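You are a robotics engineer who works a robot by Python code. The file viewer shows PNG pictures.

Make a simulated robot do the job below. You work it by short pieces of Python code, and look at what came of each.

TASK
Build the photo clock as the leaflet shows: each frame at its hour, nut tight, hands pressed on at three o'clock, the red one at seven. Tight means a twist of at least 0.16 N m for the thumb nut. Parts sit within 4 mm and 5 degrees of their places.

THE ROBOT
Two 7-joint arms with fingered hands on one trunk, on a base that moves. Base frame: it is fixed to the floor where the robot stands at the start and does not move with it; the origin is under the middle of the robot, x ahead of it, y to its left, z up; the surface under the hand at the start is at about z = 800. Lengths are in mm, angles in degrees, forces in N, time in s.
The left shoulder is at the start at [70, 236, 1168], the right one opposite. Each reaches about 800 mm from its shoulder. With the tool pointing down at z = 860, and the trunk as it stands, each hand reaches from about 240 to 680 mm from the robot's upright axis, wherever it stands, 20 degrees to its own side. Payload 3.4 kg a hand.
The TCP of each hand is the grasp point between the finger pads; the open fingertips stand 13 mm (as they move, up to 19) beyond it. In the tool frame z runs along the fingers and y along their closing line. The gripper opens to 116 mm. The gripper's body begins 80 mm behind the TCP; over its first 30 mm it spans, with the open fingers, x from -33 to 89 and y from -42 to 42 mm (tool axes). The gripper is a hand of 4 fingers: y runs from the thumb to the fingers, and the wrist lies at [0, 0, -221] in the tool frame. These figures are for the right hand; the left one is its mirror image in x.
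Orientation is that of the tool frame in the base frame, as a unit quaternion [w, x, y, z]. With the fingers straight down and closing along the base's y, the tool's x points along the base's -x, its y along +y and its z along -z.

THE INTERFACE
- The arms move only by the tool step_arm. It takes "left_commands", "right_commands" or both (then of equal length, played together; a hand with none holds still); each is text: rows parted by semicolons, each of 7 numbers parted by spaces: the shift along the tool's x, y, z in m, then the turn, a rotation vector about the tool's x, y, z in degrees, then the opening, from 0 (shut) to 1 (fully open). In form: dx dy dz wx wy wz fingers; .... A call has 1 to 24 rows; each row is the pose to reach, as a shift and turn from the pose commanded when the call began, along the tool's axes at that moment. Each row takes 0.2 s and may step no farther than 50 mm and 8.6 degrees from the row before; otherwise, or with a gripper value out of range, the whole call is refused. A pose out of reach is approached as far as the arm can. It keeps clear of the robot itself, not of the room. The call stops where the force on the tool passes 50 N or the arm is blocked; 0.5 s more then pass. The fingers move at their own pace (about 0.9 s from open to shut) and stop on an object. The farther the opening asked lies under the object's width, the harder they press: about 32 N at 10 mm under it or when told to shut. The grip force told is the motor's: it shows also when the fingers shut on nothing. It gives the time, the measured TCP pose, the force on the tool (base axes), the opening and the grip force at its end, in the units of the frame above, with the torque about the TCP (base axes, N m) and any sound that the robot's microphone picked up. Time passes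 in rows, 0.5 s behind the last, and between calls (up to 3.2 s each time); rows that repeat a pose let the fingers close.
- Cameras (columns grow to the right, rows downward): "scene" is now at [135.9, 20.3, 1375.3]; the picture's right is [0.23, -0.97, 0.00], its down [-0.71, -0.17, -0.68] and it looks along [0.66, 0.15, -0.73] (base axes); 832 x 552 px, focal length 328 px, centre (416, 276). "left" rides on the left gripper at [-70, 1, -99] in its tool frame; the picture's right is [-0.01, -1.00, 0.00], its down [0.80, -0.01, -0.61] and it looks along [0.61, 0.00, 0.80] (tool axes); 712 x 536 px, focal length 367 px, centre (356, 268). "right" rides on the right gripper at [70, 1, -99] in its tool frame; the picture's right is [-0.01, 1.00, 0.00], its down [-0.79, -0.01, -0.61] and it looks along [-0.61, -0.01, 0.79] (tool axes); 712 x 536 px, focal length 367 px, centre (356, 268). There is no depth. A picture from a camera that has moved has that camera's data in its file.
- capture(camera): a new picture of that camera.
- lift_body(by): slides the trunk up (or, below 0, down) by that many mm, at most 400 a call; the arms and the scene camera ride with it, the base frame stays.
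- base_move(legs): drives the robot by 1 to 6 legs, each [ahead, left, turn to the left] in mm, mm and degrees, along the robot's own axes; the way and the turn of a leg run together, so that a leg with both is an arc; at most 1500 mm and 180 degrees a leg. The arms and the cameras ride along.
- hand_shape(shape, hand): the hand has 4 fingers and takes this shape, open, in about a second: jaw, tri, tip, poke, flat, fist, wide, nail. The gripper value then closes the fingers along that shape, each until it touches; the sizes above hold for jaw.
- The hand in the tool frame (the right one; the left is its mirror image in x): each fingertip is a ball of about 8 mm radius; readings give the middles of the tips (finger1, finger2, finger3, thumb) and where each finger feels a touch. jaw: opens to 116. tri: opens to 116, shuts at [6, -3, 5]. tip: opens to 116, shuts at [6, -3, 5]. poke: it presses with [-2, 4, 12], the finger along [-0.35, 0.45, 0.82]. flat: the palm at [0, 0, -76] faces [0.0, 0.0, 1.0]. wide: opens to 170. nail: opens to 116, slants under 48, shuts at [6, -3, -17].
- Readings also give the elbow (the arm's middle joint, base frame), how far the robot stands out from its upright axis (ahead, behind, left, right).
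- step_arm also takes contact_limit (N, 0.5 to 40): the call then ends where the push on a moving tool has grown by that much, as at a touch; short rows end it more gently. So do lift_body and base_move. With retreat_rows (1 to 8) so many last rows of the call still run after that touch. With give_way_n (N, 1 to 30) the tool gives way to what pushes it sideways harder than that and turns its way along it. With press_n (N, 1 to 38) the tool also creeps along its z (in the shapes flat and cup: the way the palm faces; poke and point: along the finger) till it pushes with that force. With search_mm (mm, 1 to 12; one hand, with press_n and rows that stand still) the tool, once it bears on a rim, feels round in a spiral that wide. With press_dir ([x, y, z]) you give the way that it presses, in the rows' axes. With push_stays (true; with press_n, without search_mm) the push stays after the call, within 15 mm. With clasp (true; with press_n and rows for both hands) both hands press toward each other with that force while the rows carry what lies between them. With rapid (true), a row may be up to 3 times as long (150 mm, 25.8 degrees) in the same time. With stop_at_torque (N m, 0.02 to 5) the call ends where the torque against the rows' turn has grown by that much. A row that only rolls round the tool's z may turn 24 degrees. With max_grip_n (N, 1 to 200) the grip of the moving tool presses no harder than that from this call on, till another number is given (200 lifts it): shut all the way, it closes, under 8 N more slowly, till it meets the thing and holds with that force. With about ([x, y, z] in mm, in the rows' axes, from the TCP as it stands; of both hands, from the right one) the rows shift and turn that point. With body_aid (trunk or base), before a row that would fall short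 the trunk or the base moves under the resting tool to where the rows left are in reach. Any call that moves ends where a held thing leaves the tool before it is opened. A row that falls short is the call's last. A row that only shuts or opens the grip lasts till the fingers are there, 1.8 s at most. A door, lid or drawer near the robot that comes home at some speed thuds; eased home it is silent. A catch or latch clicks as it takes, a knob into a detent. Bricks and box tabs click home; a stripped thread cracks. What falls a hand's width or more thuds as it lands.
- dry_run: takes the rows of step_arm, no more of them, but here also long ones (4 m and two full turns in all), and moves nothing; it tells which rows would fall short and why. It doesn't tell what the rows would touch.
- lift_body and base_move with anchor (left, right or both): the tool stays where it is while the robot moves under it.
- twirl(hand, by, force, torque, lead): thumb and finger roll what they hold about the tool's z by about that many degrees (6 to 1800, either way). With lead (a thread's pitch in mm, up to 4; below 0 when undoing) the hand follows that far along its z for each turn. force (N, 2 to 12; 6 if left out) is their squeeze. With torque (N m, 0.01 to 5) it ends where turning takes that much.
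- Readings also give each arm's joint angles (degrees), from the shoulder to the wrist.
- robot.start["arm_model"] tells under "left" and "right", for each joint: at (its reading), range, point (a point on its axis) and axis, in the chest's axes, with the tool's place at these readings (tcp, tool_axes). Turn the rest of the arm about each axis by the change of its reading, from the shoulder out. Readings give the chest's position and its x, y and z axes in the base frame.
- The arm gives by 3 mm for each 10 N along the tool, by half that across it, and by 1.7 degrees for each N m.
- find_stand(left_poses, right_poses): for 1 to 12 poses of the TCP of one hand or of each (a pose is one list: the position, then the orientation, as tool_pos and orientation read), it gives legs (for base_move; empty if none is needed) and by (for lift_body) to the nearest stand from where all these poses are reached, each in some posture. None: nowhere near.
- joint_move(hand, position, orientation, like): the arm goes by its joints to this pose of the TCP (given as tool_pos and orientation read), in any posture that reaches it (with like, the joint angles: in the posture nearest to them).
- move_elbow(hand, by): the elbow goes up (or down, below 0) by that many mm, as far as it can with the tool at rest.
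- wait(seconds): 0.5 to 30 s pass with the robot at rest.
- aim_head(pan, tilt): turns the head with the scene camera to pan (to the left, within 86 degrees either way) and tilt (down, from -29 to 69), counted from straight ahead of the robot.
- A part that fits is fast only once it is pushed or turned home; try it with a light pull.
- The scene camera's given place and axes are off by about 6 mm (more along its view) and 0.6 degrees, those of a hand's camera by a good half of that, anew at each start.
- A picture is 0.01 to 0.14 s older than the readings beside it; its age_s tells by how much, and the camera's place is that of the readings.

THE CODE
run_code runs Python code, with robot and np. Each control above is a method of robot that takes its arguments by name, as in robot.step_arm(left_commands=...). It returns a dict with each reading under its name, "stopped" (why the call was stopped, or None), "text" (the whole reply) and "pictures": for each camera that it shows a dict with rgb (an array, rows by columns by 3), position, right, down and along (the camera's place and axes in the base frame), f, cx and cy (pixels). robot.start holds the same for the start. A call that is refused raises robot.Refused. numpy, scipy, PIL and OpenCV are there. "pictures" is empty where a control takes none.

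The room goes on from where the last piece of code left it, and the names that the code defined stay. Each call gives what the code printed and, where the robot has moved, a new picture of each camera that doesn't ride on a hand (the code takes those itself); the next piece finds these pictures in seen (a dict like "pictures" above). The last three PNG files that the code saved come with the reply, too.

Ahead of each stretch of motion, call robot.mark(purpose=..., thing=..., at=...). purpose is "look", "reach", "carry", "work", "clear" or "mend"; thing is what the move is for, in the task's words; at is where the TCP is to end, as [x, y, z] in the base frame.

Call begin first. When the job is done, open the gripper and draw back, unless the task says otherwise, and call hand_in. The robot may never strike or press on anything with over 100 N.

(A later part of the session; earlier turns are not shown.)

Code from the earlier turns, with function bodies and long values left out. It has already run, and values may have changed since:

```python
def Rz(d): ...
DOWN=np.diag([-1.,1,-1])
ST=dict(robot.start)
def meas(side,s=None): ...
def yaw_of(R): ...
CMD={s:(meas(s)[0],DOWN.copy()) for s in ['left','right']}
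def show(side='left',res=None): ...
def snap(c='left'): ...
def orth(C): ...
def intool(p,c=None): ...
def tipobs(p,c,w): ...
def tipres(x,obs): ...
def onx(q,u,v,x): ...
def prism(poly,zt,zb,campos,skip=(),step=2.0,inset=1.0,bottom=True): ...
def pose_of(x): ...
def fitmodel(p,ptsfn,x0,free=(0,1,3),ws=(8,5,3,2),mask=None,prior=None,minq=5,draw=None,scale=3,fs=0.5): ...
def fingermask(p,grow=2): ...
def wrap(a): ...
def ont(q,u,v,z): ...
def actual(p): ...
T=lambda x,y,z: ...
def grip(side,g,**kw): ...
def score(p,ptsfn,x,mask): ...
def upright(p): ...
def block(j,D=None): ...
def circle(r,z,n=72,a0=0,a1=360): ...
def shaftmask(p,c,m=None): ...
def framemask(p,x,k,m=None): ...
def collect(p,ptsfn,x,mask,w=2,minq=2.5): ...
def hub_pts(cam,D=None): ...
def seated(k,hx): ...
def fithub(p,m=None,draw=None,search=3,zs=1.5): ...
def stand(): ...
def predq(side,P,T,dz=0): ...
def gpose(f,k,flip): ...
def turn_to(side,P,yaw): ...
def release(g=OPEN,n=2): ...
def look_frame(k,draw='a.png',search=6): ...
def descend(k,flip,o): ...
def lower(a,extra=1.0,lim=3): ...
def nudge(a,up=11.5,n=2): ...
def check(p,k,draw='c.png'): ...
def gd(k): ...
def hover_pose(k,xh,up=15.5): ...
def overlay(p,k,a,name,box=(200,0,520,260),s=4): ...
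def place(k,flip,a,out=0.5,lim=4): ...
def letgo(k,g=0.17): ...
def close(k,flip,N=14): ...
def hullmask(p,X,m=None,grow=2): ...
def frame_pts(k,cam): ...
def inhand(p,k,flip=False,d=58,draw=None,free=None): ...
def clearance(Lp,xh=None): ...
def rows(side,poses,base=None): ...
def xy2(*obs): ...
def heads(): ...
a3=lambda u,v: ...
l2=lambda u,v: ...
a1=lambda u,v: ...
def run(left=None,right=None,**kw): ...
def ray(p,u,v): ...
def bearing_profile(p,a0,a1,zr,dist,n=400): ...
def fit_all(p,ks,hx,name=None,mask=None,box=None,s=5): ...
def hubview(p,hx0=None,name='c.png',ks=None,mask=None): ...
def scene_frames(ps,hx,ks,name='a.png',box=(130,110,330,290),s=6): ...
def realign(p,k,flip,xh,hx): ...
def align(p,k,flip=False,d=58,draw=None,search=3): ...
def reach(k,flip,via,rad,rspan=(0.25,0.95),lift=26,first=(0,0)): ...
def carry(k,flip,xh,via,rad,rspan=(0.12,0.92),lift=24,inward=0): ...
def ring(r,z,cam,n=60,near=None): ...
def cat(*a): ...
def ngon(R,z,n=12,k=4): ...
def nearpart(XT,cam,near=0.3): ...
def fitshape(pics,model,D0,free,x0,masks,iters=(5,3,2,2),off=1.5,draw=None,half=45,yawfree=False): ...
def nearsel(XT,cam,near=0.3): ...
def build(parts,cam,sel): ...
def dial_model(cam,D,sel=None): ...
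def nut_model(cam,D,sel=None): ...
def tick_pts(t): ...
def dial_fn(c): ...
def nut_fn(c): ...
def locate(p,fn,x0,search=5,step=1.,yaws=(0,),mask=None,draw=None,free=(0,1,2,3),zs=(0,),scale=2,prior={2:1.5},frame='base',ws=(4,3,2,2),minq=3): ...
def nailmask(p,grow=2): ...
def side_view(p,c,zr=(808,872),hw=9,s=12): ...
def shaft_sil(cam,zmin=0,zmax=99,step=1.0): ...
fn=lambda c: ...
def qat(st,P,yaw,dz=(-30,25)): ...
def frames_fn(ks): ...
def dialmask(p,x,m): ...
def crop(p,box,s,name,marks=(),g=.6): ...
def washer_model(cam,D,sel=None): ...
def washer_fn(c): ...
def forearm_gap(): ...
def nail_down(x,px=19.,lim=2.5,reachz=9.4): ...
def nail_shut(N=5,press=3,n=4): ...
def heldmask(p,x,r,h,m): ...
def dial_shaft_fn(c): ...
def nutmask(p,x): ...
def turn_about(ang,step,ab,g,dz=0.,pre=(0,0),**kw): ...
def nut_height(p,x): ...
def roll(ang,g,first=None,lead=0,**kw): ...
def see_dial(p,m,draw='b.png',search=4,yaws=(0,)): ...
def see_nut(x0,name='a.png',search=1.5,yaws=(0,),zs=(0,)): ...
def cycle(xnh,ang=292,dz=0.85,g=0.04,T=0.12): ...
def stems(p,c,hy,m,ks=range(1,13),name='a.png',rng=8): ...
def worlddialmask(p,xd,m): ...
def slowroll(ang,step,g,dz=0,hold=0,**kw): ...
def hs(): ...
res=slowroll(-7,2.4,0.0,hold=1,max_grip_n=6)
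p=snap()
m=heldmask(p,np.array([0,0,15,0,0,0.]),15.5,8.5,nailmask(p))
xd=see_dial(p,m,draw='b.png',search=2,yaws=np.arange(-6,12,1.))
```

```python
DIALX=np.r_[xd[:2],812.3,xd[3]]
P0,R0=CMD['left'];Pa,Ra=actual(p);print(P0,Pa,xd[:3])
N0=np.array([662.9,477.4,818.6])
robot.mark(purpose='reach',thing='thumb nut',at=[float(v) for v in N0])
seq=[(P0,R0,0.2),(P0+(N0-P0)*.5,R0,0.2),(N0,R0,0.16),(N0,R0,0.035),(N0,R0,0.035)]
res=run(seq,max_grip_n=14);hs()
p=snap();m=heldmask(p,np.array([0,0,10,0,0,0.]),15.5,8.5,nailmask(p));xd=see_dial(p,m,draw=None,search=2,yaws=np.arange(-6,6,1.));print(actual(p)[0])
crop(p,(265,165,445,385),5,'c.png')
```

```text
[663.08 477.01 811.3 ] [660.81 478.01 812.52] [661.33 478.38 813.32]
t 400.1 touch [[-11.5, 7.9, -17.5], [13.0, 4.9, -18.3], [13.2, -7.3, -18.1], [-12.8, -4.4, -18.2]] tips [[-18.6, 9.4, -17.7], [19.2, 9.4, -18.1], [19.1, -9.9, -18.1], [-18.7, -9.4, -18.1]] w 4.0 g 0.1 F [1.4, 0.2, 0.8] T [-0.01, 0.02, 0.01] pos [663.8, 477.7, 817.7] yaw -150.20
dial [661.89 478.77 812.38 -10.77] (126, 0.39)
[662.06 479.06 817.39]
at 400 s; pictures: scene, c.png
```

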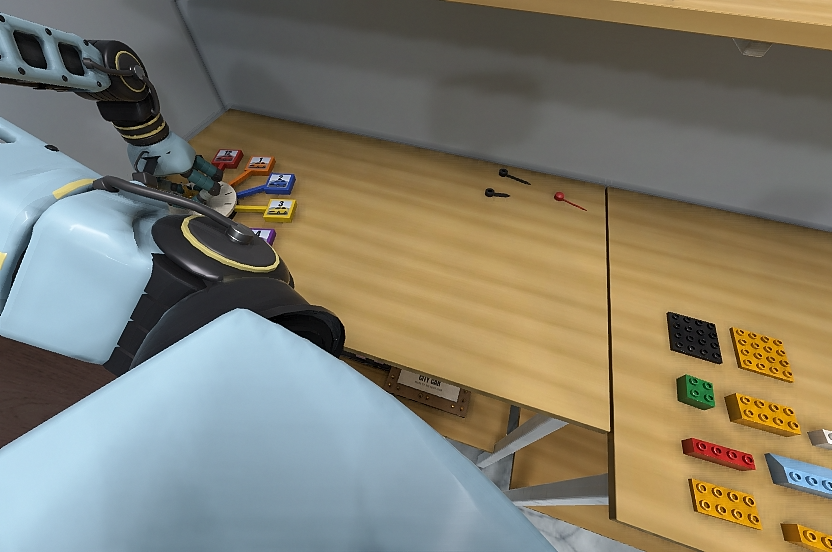

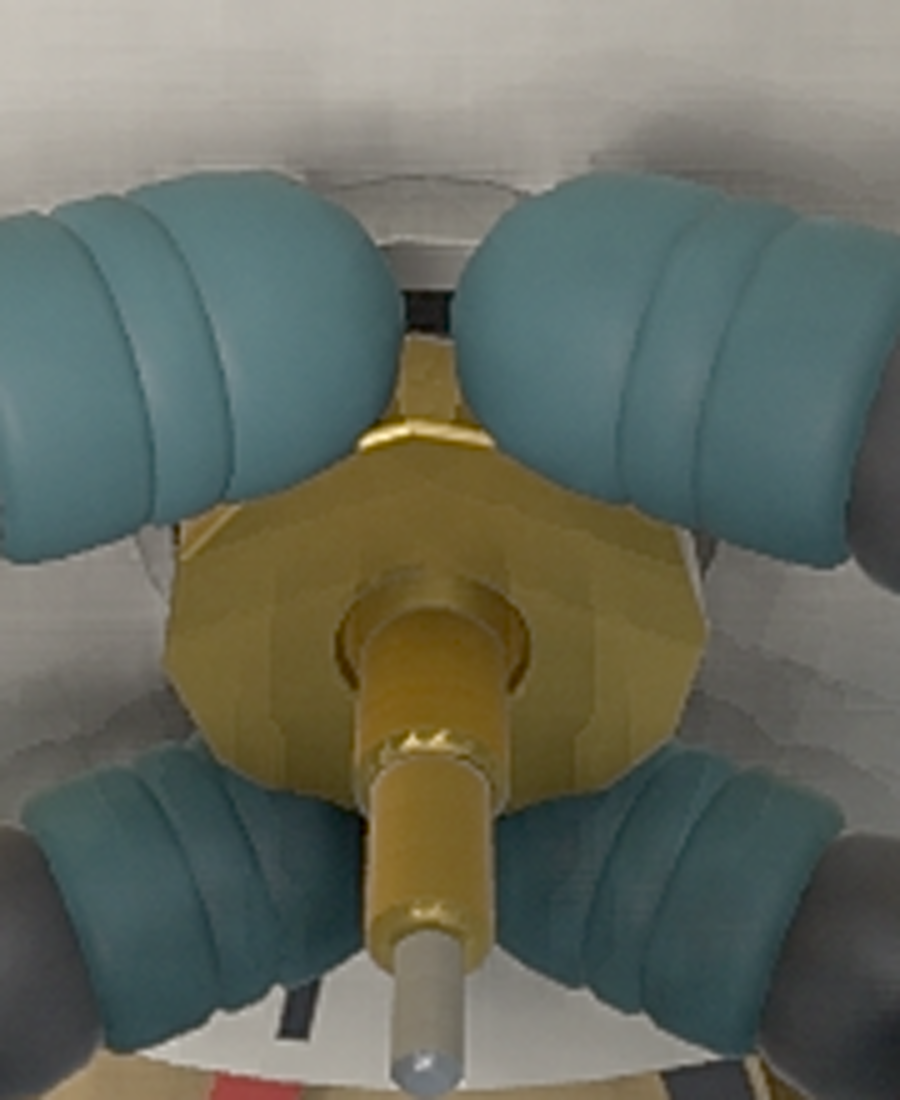

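```python
robot.mark(purpose='work',thing='thumb nut (tighten)',at=[662.9,477.4,818.6])
def look_nut():
    global p,xd,m
    p=snap();m=heldmask(p,np.array([0,0,10,0,0,0.]),15.5,8.5,nailmask(p));xd=see_dial(p,m,draw=None,search=2,yaws=np.arange(-6,6,1.))
    x,i=locate(p,nut_fn,[0,0,10.5,0],mask=nutmask(p,np.array([0,0,10.5,0])),search=1.5,step=.5,yaws=np.arange(-15,15,2.),frame='tool',prior={2:0.5})
    print('nut in hand',x[:4],i,'nut yaw mod30 %.1f'%((yaw_of(actual(p)[1])+x[3])%30),'hand yaw %.1f'%yaw_of(actual(p)[1]))
    crop(p,(265,165,445,385),5,'c.png')
look_nut()
res=slowroll(42,1.75,0.035,stop_at_torque=0.16);hs()
look_nut()
```

```text
dial [661.89 478.77 812.38 -10.77] (126, 0.39)
nut in hand [-0.54 -0.45 11.4   4.95] (10, 0.12) nut yaw mod30 4.7 hand yaw -150.2
STOPPED stopped in row 24 (left hand): the torque grew by the amount asked; the commanded pose is now the measured one
t 407.1 yaw 168.5 T [0.02, 0.0, 0.14] F [1.4, 0.4, 0.2] g 0.6 [[-18.1, 10.1, -17.6], [18.9, 8.1, -18.4], [19.1, -9.9, -18.1], [-18.7, -9.4, -18.1]] {'stopped in row 24 (left hand)': 'the torque grew by the amount asked; the commanded pose is now the measured one'}
t 407.1 touch [[-13.2, 8.4, -13.3], [13.5, 6.0, -14.5], [12.4, -5.5, -18.7], [-13.2, -7.7, -18.9]] tips [[-18.1, 10.1, -17.6], [18.9, 8.1, -18.4], [19.1, -9.9, -18.1], [-18.7, -9.4, -18.1]] w 4.0 g 0.6 F [1.4, 0.4, 0.2] T [0.02, 0.0, 0.14] pos [662.6, 478.0, 817.0] yaw 168.52
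dial [661.07 478.4  812.86 -10.93] (103, 0.38)
nut in hand [ 0.66 -0.16 12.29 -3.15] (12, 0.19) nut yaw mod30 15.3 hand yaw 168.5
at 407 s; pictures: scene, c.png
```

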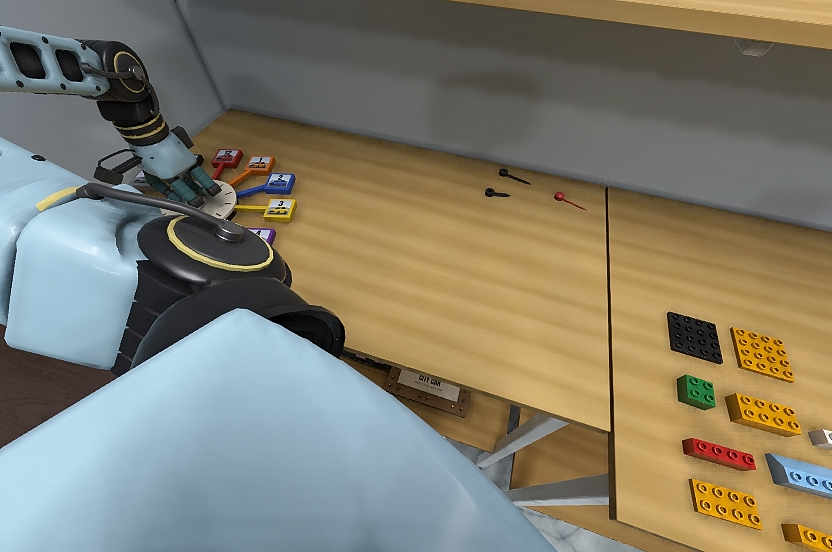

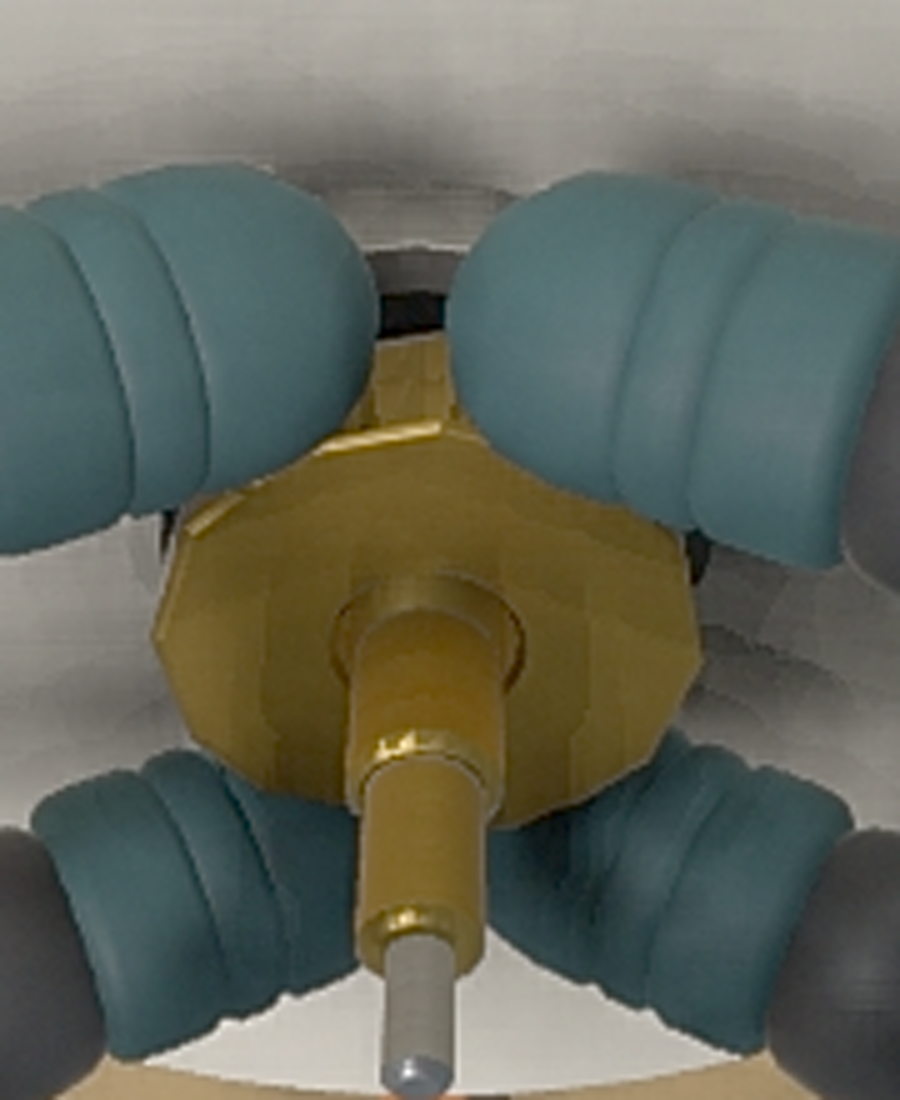

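```python
P0,R0=CMD['left'];R0=Rz(yaw_of(R0))@DOWN;Pa,Ra=actual(p);print(P0,Pa,xd[:3])
N0=np.array([662.9,477.6,P0[2]+3.6])
robot.mark(purpose='work',thing='thumb nut (tighten with a firmer grip)',at=[float(v) for v in N0])
seq=[(P0,R0,0.12),(N0,R0,0.12),(N0,R0,0.0),(N0,R0,0.0)]
res=run(seq,max_grip_n=14);hs();look_nut();print(actual(p)[0])
```

```text
[662.6 478.  817. ] [661.46 478.86 817.31] [661.07 478.4  812.86]
t 408.6 touch [[-13.7, 2.7, -17.0], [14.5, 5.2, -12.1], [13.9, -5.0, -15.3], [-14.6, -6.3, -12.4]] tips [[-19.3, 7.5, -18.0], [19.8, 8.0, -16.9], [18.4, -8.7, -18.8], [-19.1, -7.3, -18.3]] w 0.7 g 14.2 F [-1.3, -0.2, -4.3] T [-0.03, -0.09, -0.06] pos [662.3, 477.2, 820.2] yaw 168.18
dial [662.31 479.02 812.46 -10.68] (102, 0.34)
nut in hand [ 0.98 -0.69 10.49 -5.59] (11, 0.07) nut yaw mod30 12.7 hand yaw 168.3
[662.44 479.02 819.08]
at 409 s; pictures: scene, c.png
```

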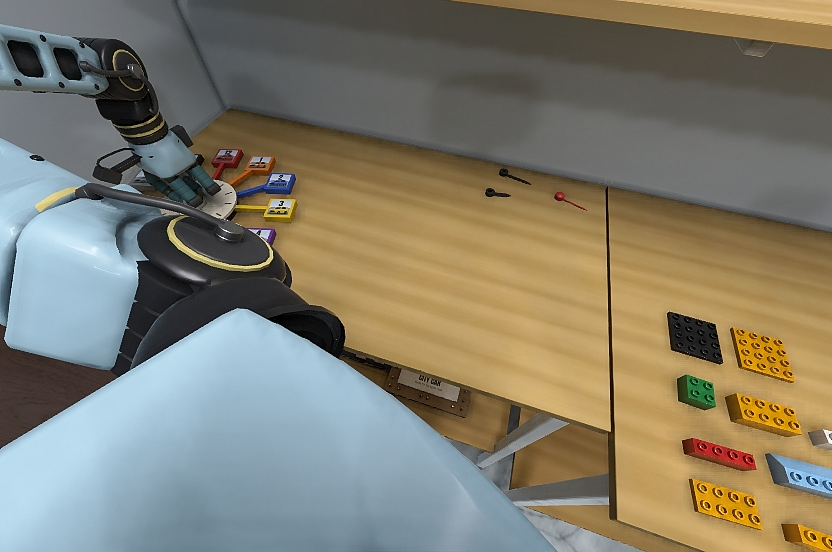

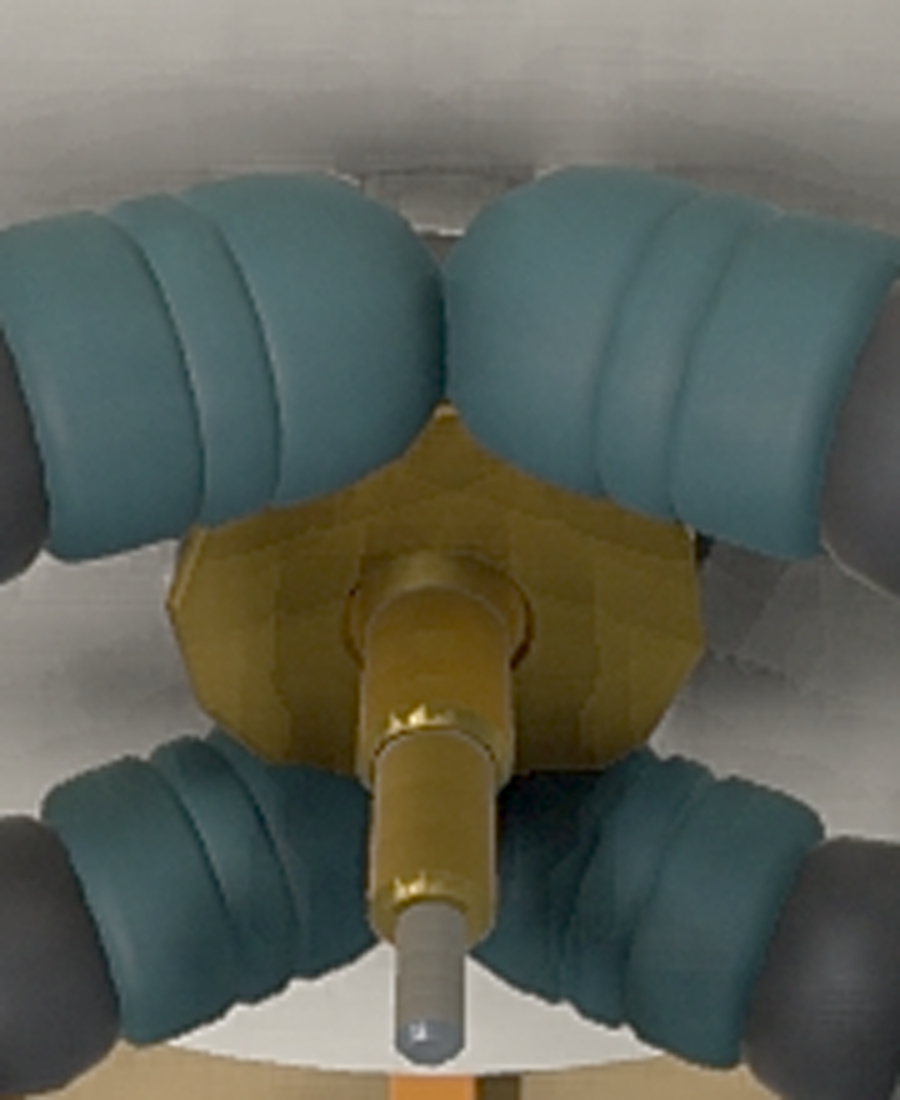

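```python
res=slowroll(24,1.5,0.0,dz=1.5,stop_at_torque=0.3);hs();look_nut();print(actual(p)[0])
```

```text
STOPPED stopped in row 7 (left hand): the torque grew by the amount asked; the commanded pose is now the measured one
t 410.7 yaw 161.1 T [-0.01, -0.01, 0.16] F [0.9, -0.2, -0.7] g 13.7 [[-19.5, 5.1, -19.1], [19.3, 6.3, -17.9], [18.4, -8.7, -18.8], [-19.4, -7.8, -17.7]] {'stopped in row 7 (left hand)': 'the torque grew by the amount asked; the commanded pose is now the measured one'}
t 410.7 touch [[-14.9, 3.0, -17.9], [14.9, 3.5, -11.5], [14.6, -4.3, -17.6], [-14.3, -4.2, -11.6]] tips [[-19.5, 5.1, -19.1], [19.3, 6.3, -17.9], [18.4, -8.7, -18.8], [-19.4, -7.8, -17.7]] w 0.1 g 13.7 F [0.9, -0.2, -0.7] T [-0.01, -0.01, 0.16] pos [662.6, 477.6, 819.8] yaw 161.13
dial [663.01 478.62 812.9  -11.68] (110, 0.4)
nut in hand [ 0.46 -0.49 10.5  -3.05] (7, 0.02) nut yaw mod30 8.2 hand yaw 161.2
[663.12 478.73 819.04]
at 411 s; pictures: scene, c.png
```

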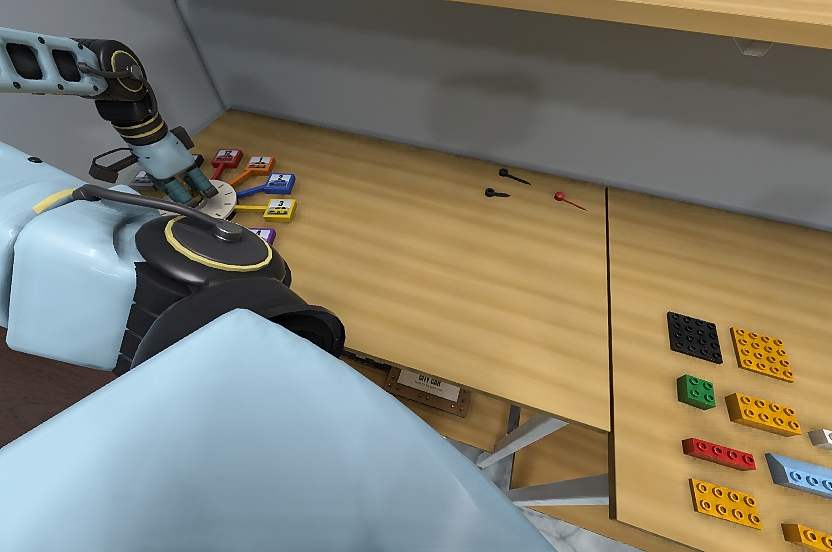

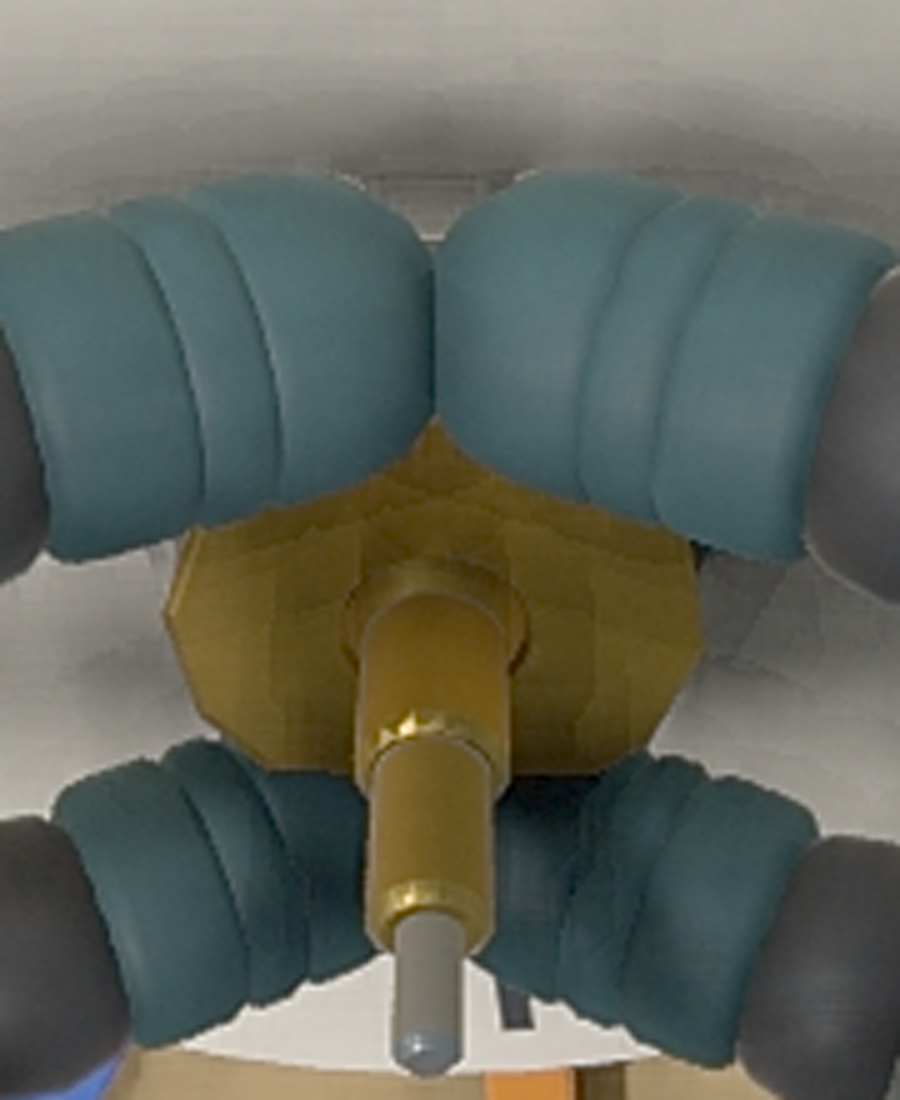

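```python
o=stems(p,np.r_[xd[:2],800],19.0,m,rng=4)
```

```text
1 slot 18.1 head 17.4 own 17.0 n 146
2 slot 19.3 head 17.7 own 16.7 n 77
3 slot 21.9 head 24.4 own 25.9 n 16
5 slot 17.5 head 17.3 own 17.1 n 47
6 slot 17.6 head 16.9 own 16.6 n 12
9 slot 17.5 head 17.1 own 16.9 n 50
10 slot 17.8 head 17.1 own 16.7 n 61
at 411 s; pictures: a.png
```

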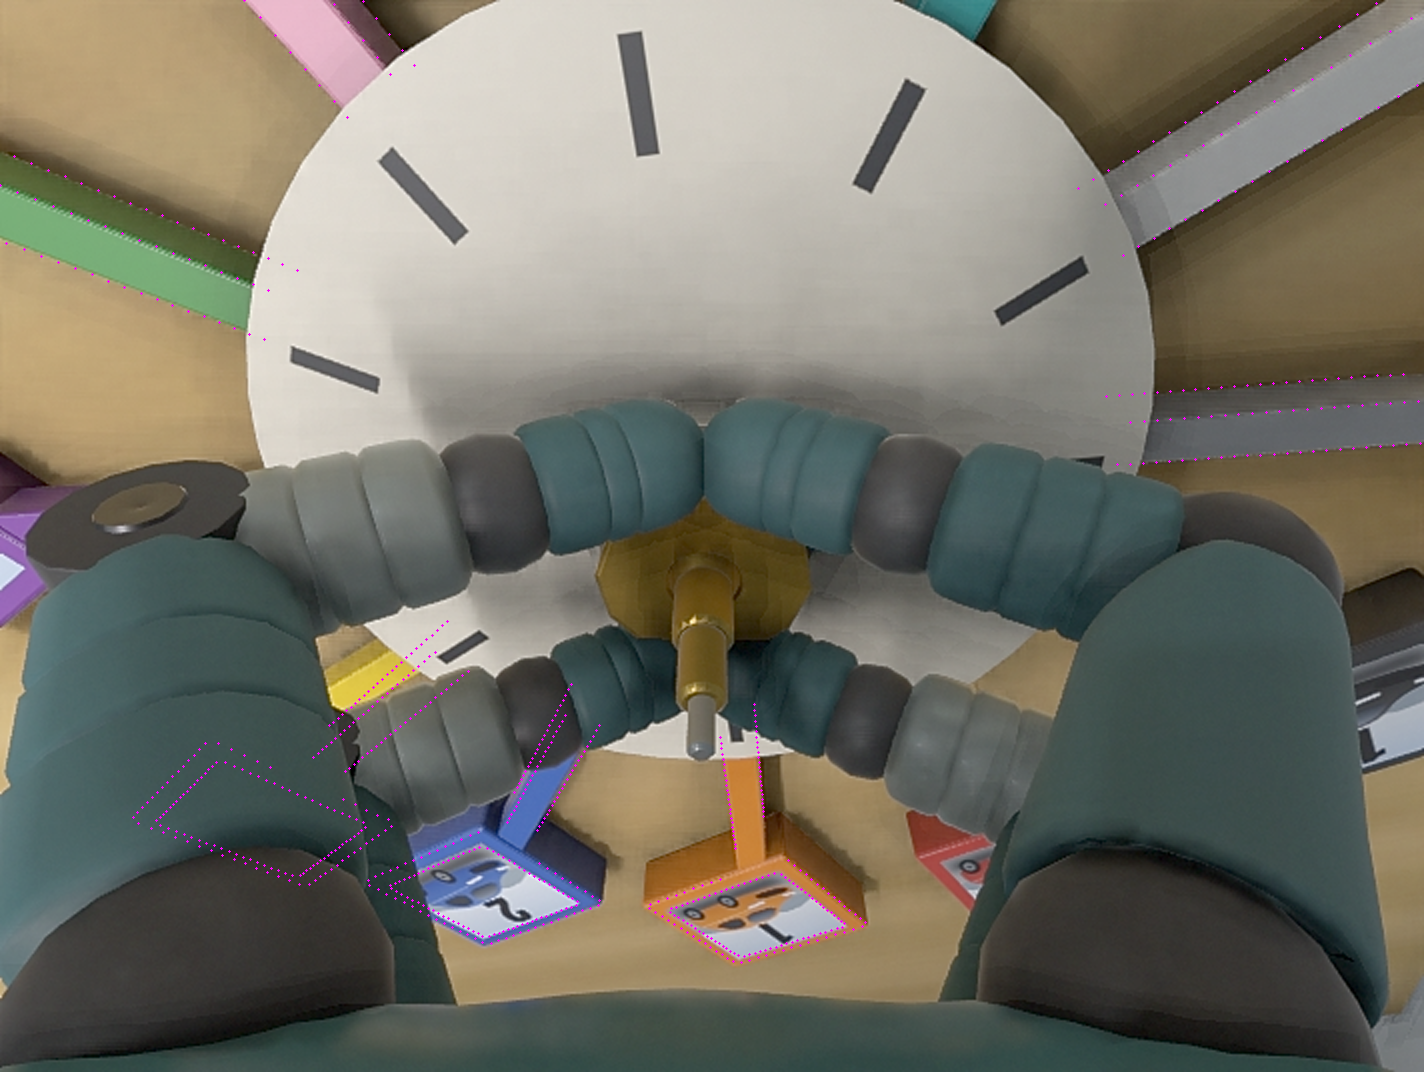

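```python
P0,R0=CMD['left'];R0=Rz(yaw_of(R0))@DOWN;print(P0)
N0=np.array([662.6,477.6,P0[2]+2.8])
robot.mark(purpose='work',thing='thumb nut (last twist, bearing down so the hub stays)',at=[float(v) for v in N0])
seq=[(P0,R0,0.12),(N0,R0,0.12),(N0,R0,0.0),(N0,R0,0.0)]
res=run(seq,max_grip_n=14);hs();look_nut();print(actual(p)[0])
```

```text
[662.6 477.6 819.8]
t 411.7 touch [[-13.5, 3.0, -17.2], [14.2, 3.6, -13.1], [13.7, -4.4, -14.7], [-13.7, -4.0, -14.1]] tips [[-18.7, 7.1, -18.5], [19.1, 7.3, -17.4], [19.6, -7.9, -18.5], [-19.4, -7.8, -17.7]] w 0.1 g 14.0 F [-2.1, -1.1, -4.8] T [0.02, -0.12, 0.01] pos [662.8, 476.7, 820.1] yaw 160.89
dial [662.49 478.83 810.92 -11.65] (111, 0.39)
nut in hand [ 1.27 -0.19 10.35 -3.88] (9, 0.19) nut yaw mod30 7.0 hand yaw 160.9
[662.79 479.24 817.95]
at 412 s; pictures: scene, c.png
```

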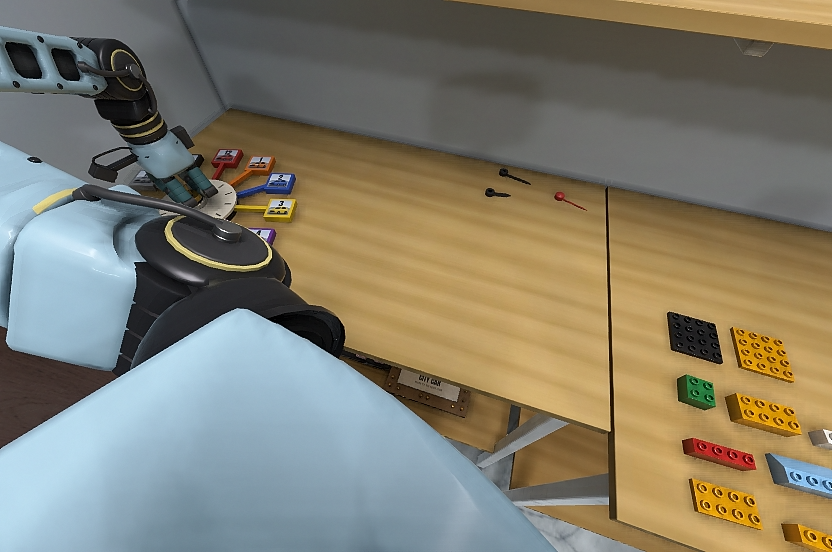

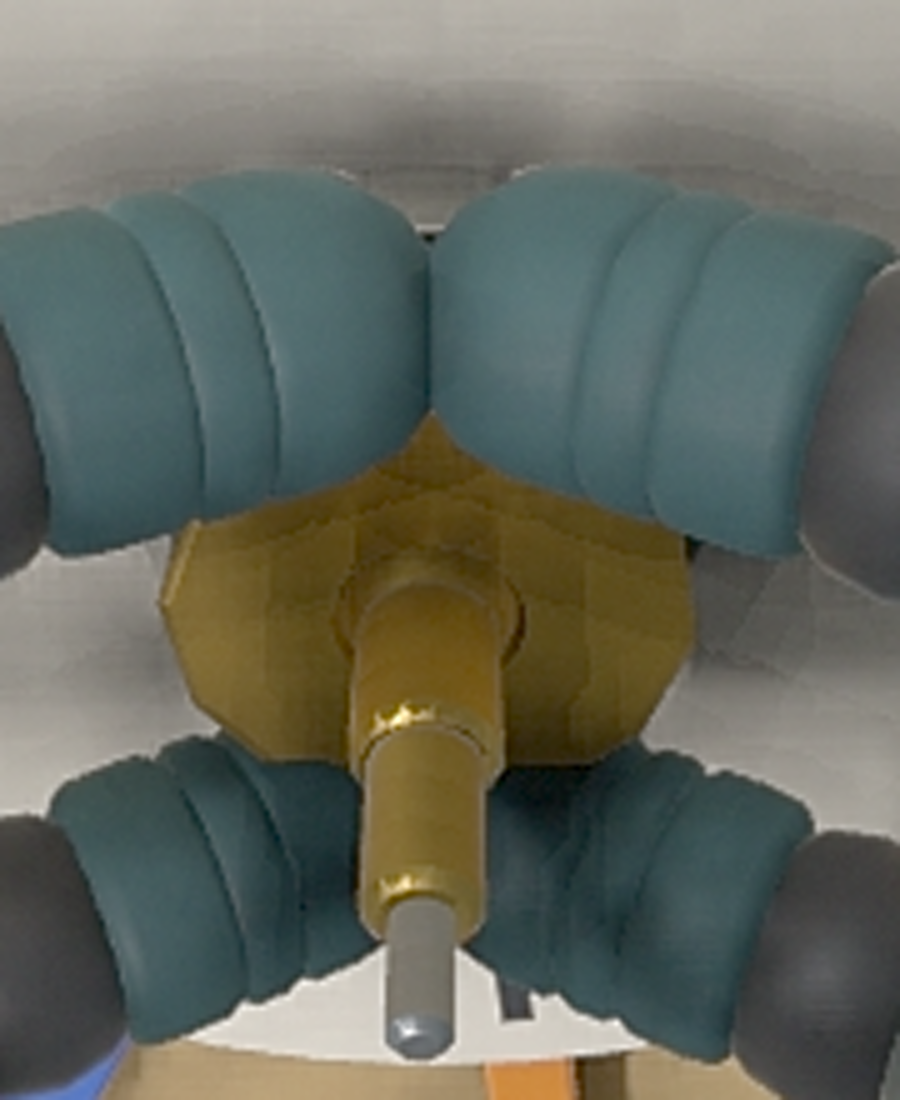

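```python
P0,R0=CMD['left'];print(P0)
N0=np.array([662.6,477.4,823.3])
robot.mark(purpose='work',thing='thumb nut (last twist, bearing down so the hub stays)',at=[float(v) for v in N0])
res=run([(N0,R0,0.13),(N0,R0,0.13)],max_grip_n=14);hs()
res=run([(N0,R0,0.0)],max_grip_n=14);hs();look_nut();print(actual(p)[0])
```

```text
[662.6 477.6 822.6]
t 414.1 touch None tips [[-19.2, 17.0, -17.1], [18.2, 15.7, -17.0], [18.6, -16.4, -16.8], [-18.6, -15.8, -17.0]] w 15.2 g 0.1 F [-0.2, 0.5, 0.3] T [0.02, 0.0, 0.0] pos [662.9, 477.9, 823.1] yaw 161.00
t 415.4 touch [[-13.6, 4.3, -12.7], None, [15.6, -2.8, -13.2], [-13.0, -6.8, -15.9]] tips [[-19.3, 7.8, -17.9], [18.5, 4.4, -19.9], [19.4, -6.9, -18.1], [-19.0, -9.8, -21.0]] w 3.7 g 13.0 F [-1.5, 0.4, 0.3] T [-0.01, 0.02, 0.07] pos [662.6, 478.0, 822.9] yaw 161.11
dial [662.47 478.59 813.31 -11.68] (122, 0.45)
nut in hand [  1.76   0.52  10.48 -13.56] (15, 0.18) nut yaw mod30 27.5 hand yaw 161.0
[662.79 478.23 822.88]
at 415 s; pictures: scene, c.png
```

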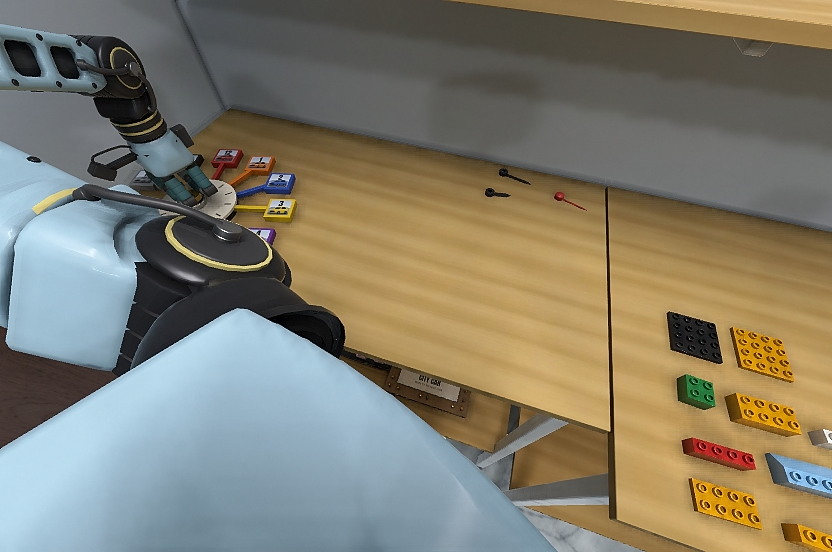

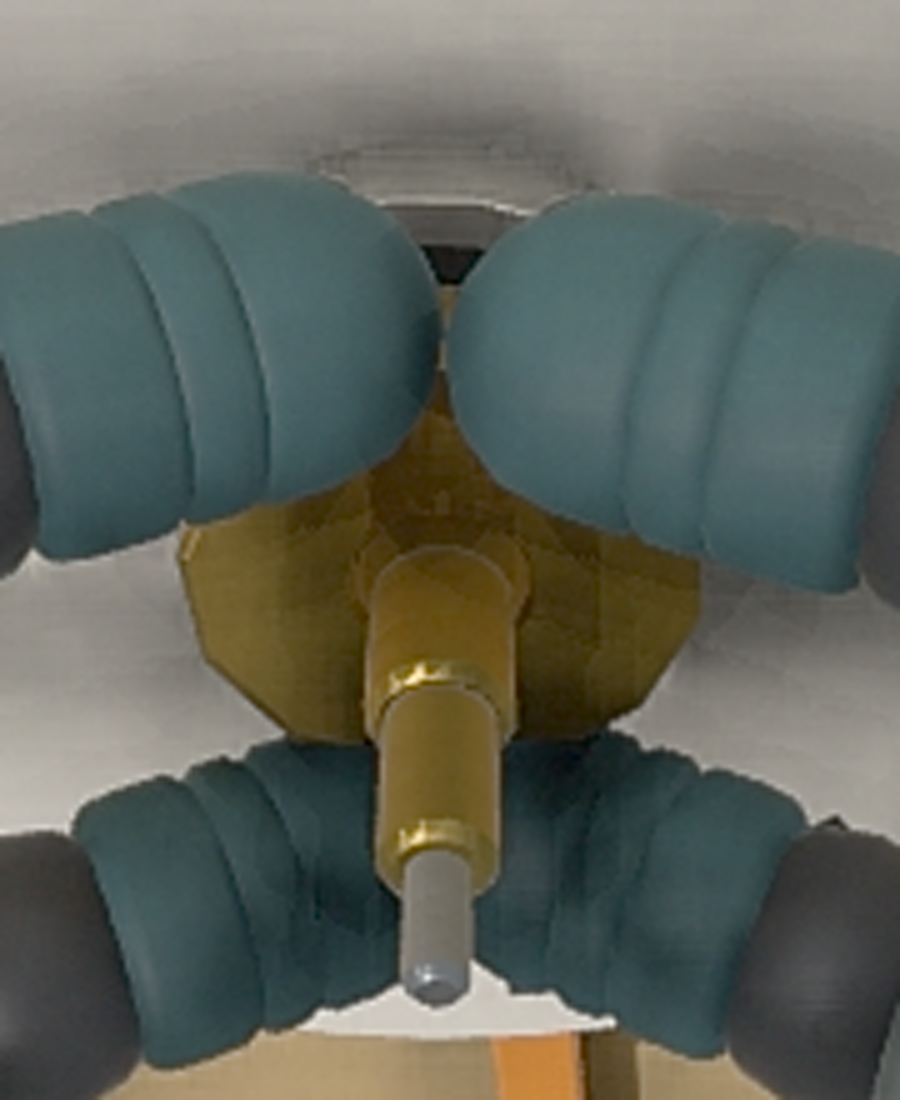

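```python
def look_nut(z=8.):
    global p,xd,m
    p=snap();m=heldmask(p,np.array([0,0,z,0,0,0.]),15.5,8.5,nailmask(p));xd=see_dial(p,m,draw=None,search=2,yaws=np.arange(-6,6,1.))
    x,i=locate(p,nut_fn,[0,0,z,0],mask=nutmask(p,np.array([0,0,z,0])),search=1.5,step=.5,zs=(-1,0,1),yaws=np.arange(-15,15,2.),frame='tool',prior={2:0.5})
    print('nut in hand',x[:4],i,'nut yaw mod30 %.1f'%((yaw_of(actual(p)[1])+x[3])%30),'hand yaw %.1f'%yaw_of(actual(p)[1]),'TCP-dial %.1f'%(actual(p)[0][2]-xd[2]))
    crop(p,(265,165,445,385),5,'c.png')
look_nut()
P0,R0=CMD['left'];g=0.0
seq=[(P0-[0,0,2.2],R0,g)]+[(P0-[0,0,2.2],Rz(-a)@R0,g) for a in (0.8,2,3.2,4.4,5.6)]
res=run(seq,stop_at_torque=0.3);hs();look_nut(8.5)
```

```text
dial [662.47 478.59 813.32 -11.68] (123, 0.43)
nut in hand [ 0.54 -0.87  6.95 -7.5 ] (19, 0.05) nut yaw mod30 3.5 hand yaw 161.0 TCP-dial 9.6
t 417.1 touch [[-13.4, 2.5, -11.5], None, [15.6, -3.1, -13.2], [-14.0, -5.0, -14.4]] tips [[-19.3, 7.8, -17.9], [19.6, 4.6, -20.4], [19.4, -6.9, -18.1], [-19.5, -8.2, -19.5]] w 0.9 g 14.0 F [-1.3, -0.9, 5.2] T [0.04, 0.02, 0.08] pos [662.5, 478.0, 823.6] yaw 155.76
dial [662.79 477.52 812.33 -11.78] (136, 0.36)
nut in hand [ 0.75 -0.82  6.44 -7.75] (19, 0.14) nut yaw mod30 28.0 hand yaw 155.7 TCP-dial 10.2
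at 417 s; pictures: scene, c.png
```

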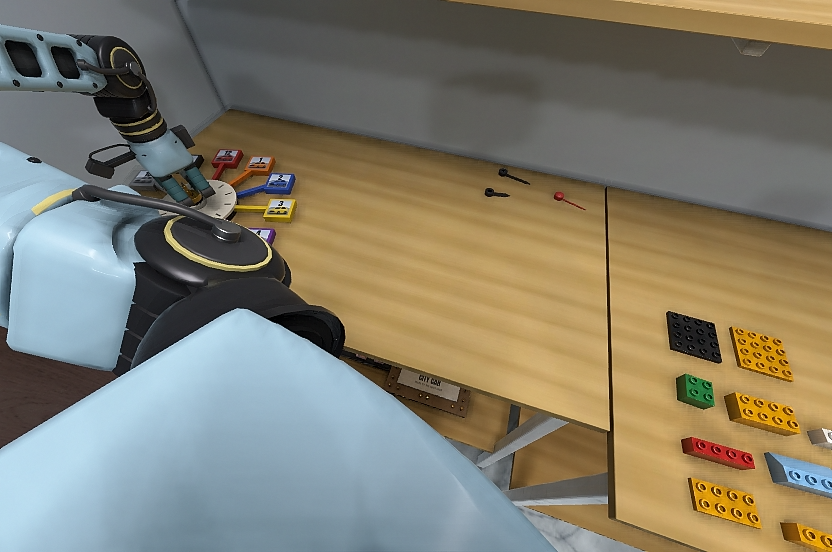

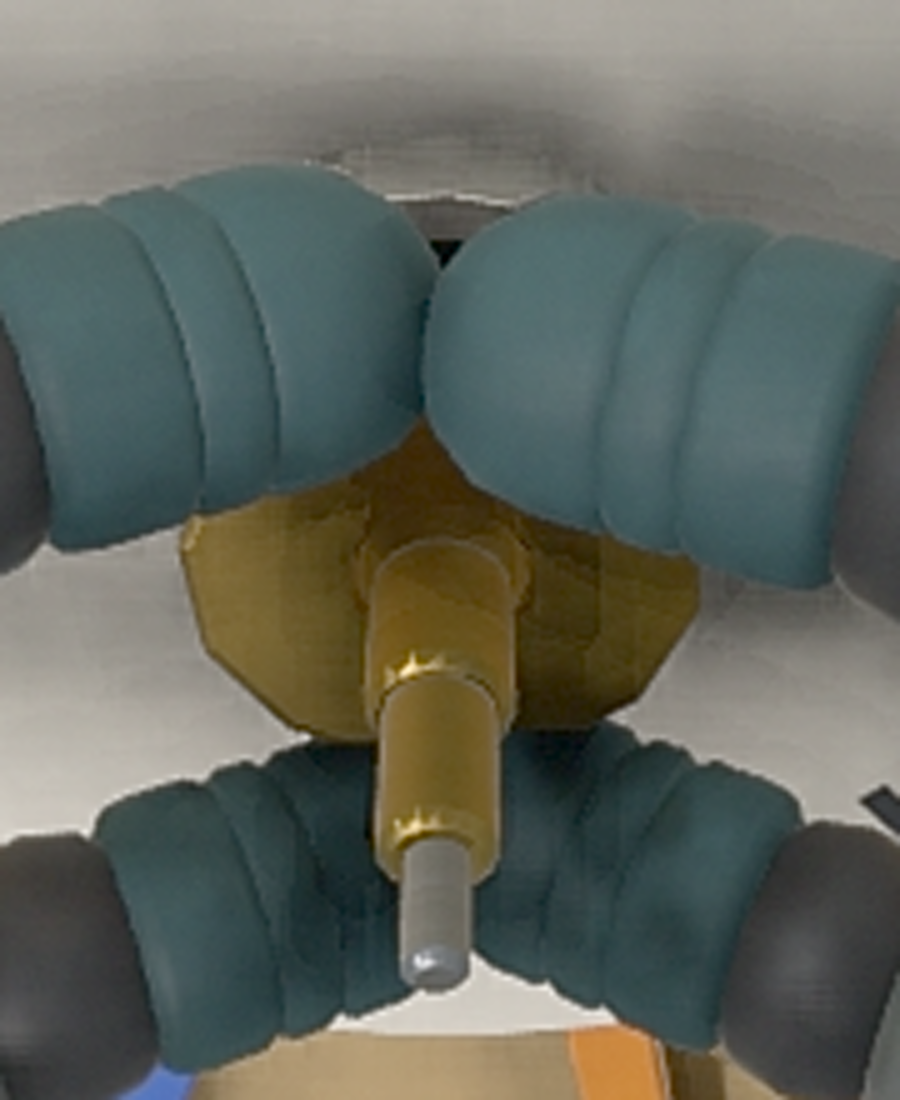

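```python
res=slowroll(36,1.5,0.0,stop_at_torque=0.19);hs();look_nut(6.7)
```

```text
STOPPED stopped in row 23 (left hand): the torque grew by the amount asked; the commanded pose is now the measured one
t 425.6 yaw 123.0 T [0.01, 0.0, 0.11] F [-0.8, -2.6, 0.7] g 14.2 [[-18.8, 7.2, -17.2], [19.6, 3.4, -20.0], [18.6, -8.2, -17.0], [-18.7, -7.3, -20.4]] {'stopped in row 23 (left hand)': 'the torque grew by the amount asked; the commanded pose is now the measured one'}
t 425.6 touch [[-14.9, 2.5, -10.8], None, [16.0, -4.2, -12.9], [-14.4, -4.1, -13.8]] tips [[-18.8, 7.2, -17.2], [19.6, 3.4, -20.0], [18.6, -8.2, -17.0], [-18.7, -7.3, -20.4]] w 0.2 g 14.2 F [-0.8, -2.6, 0.7] T [0.01, 0.0, 0.11] pos [662.9, 477.8, 824.5] yaw 123.03
dial [662.38 478.48 813.62 -11.83] (134, 0.4)
nut in hand [ 1.13 -0.83  6.66 -3.54] (9, 0.11) nut yaw mod30 29.6 hand yaw 123.1 TCP-dial 10.4
at 426 s; pictures: scene, c.png
```

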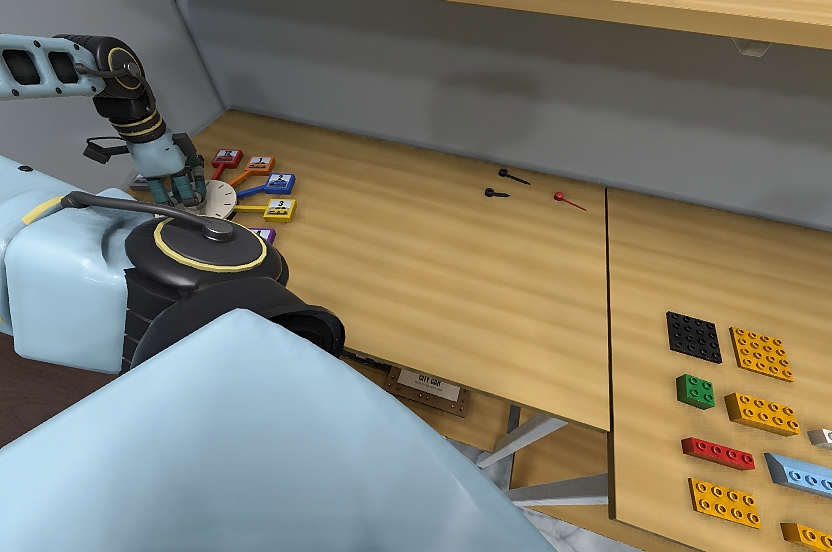

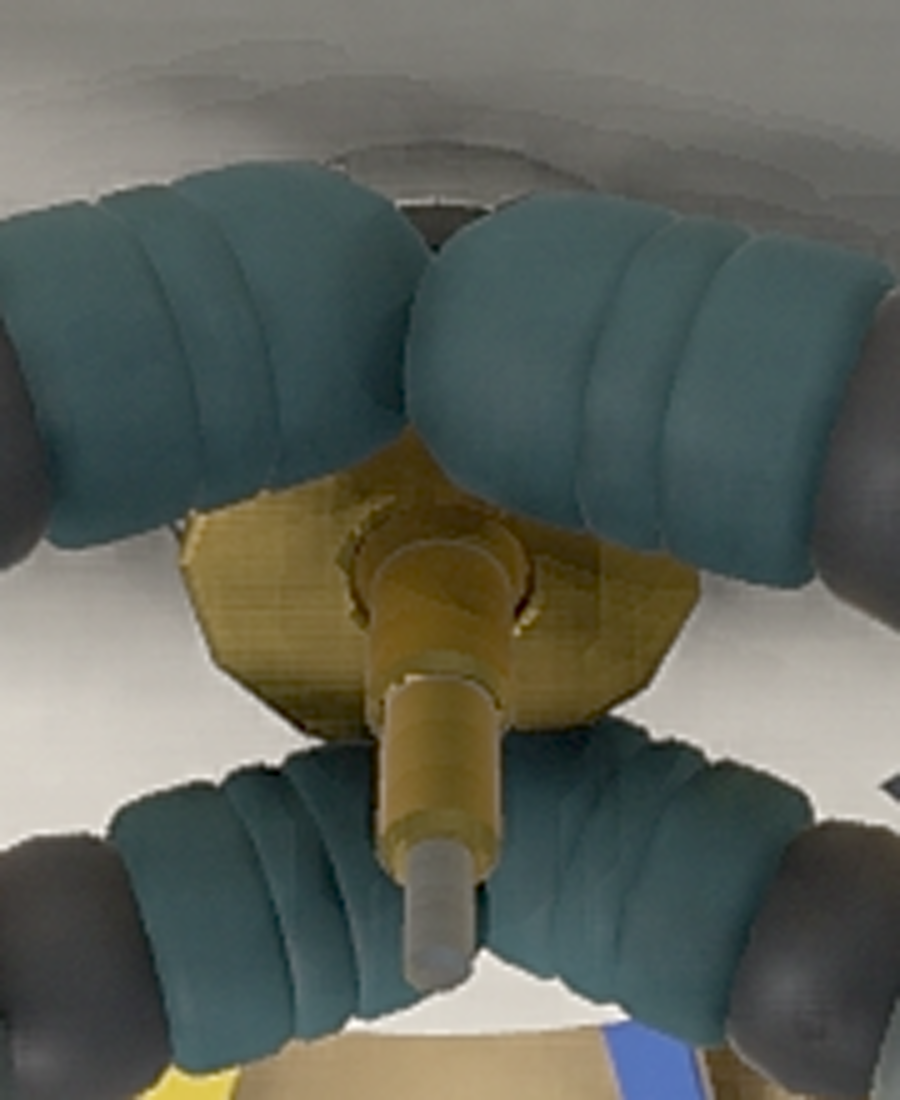

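```python
P0,R0=CMD['left'];print(P0,yaw_of(R0));CMD['left']=(P0,Rz(yaw_of(R0))@DOWN)
res=slowroll(4.5,1.5,0.0,dz=1.0);hs();look_nut(6.7)
```

```text
[662.9 477.8 824.5] 123.02571675055785
t 426.7 yaw 118.8 T [0.01, -0.02, 0.27] F [0.0, -3.0, 3.3] g 13.4 [[-18.8, 7.2, -17.2], [19.6, 3.4, -20.0], [18.6, -8.2, -17.0], [-18.8, -5.9, -21.2]] {}
t 426.7 touch [[-14.0, 4.9, -10.0], None, [16.1, -4.3, -14.0], [-13.9, -3.3, -14.4]] tips [[-18.8, 7.2, -17.2], [19.6, 3.4, -20.0], [18.6, -8.2, -17.0], [-18.8, -5.9, -21.2]] w 0.0 g 13.4 F [0.0, -3.0, 3.3] T [0.01, -0.02, 0.27] pos [662.9, 477.9, 824.5] yaw 118.82
dial [663.07 478.27 811.84 -11.89] (123, 0.38)
nut in hand [ 0.08 -0.79  5.7  -1.85] (8, 0.03) nut yaw mod30 26.9 hand yaw 118.8 TCP-dial 10.6
at 427 s; pictures: scene, c.png
```

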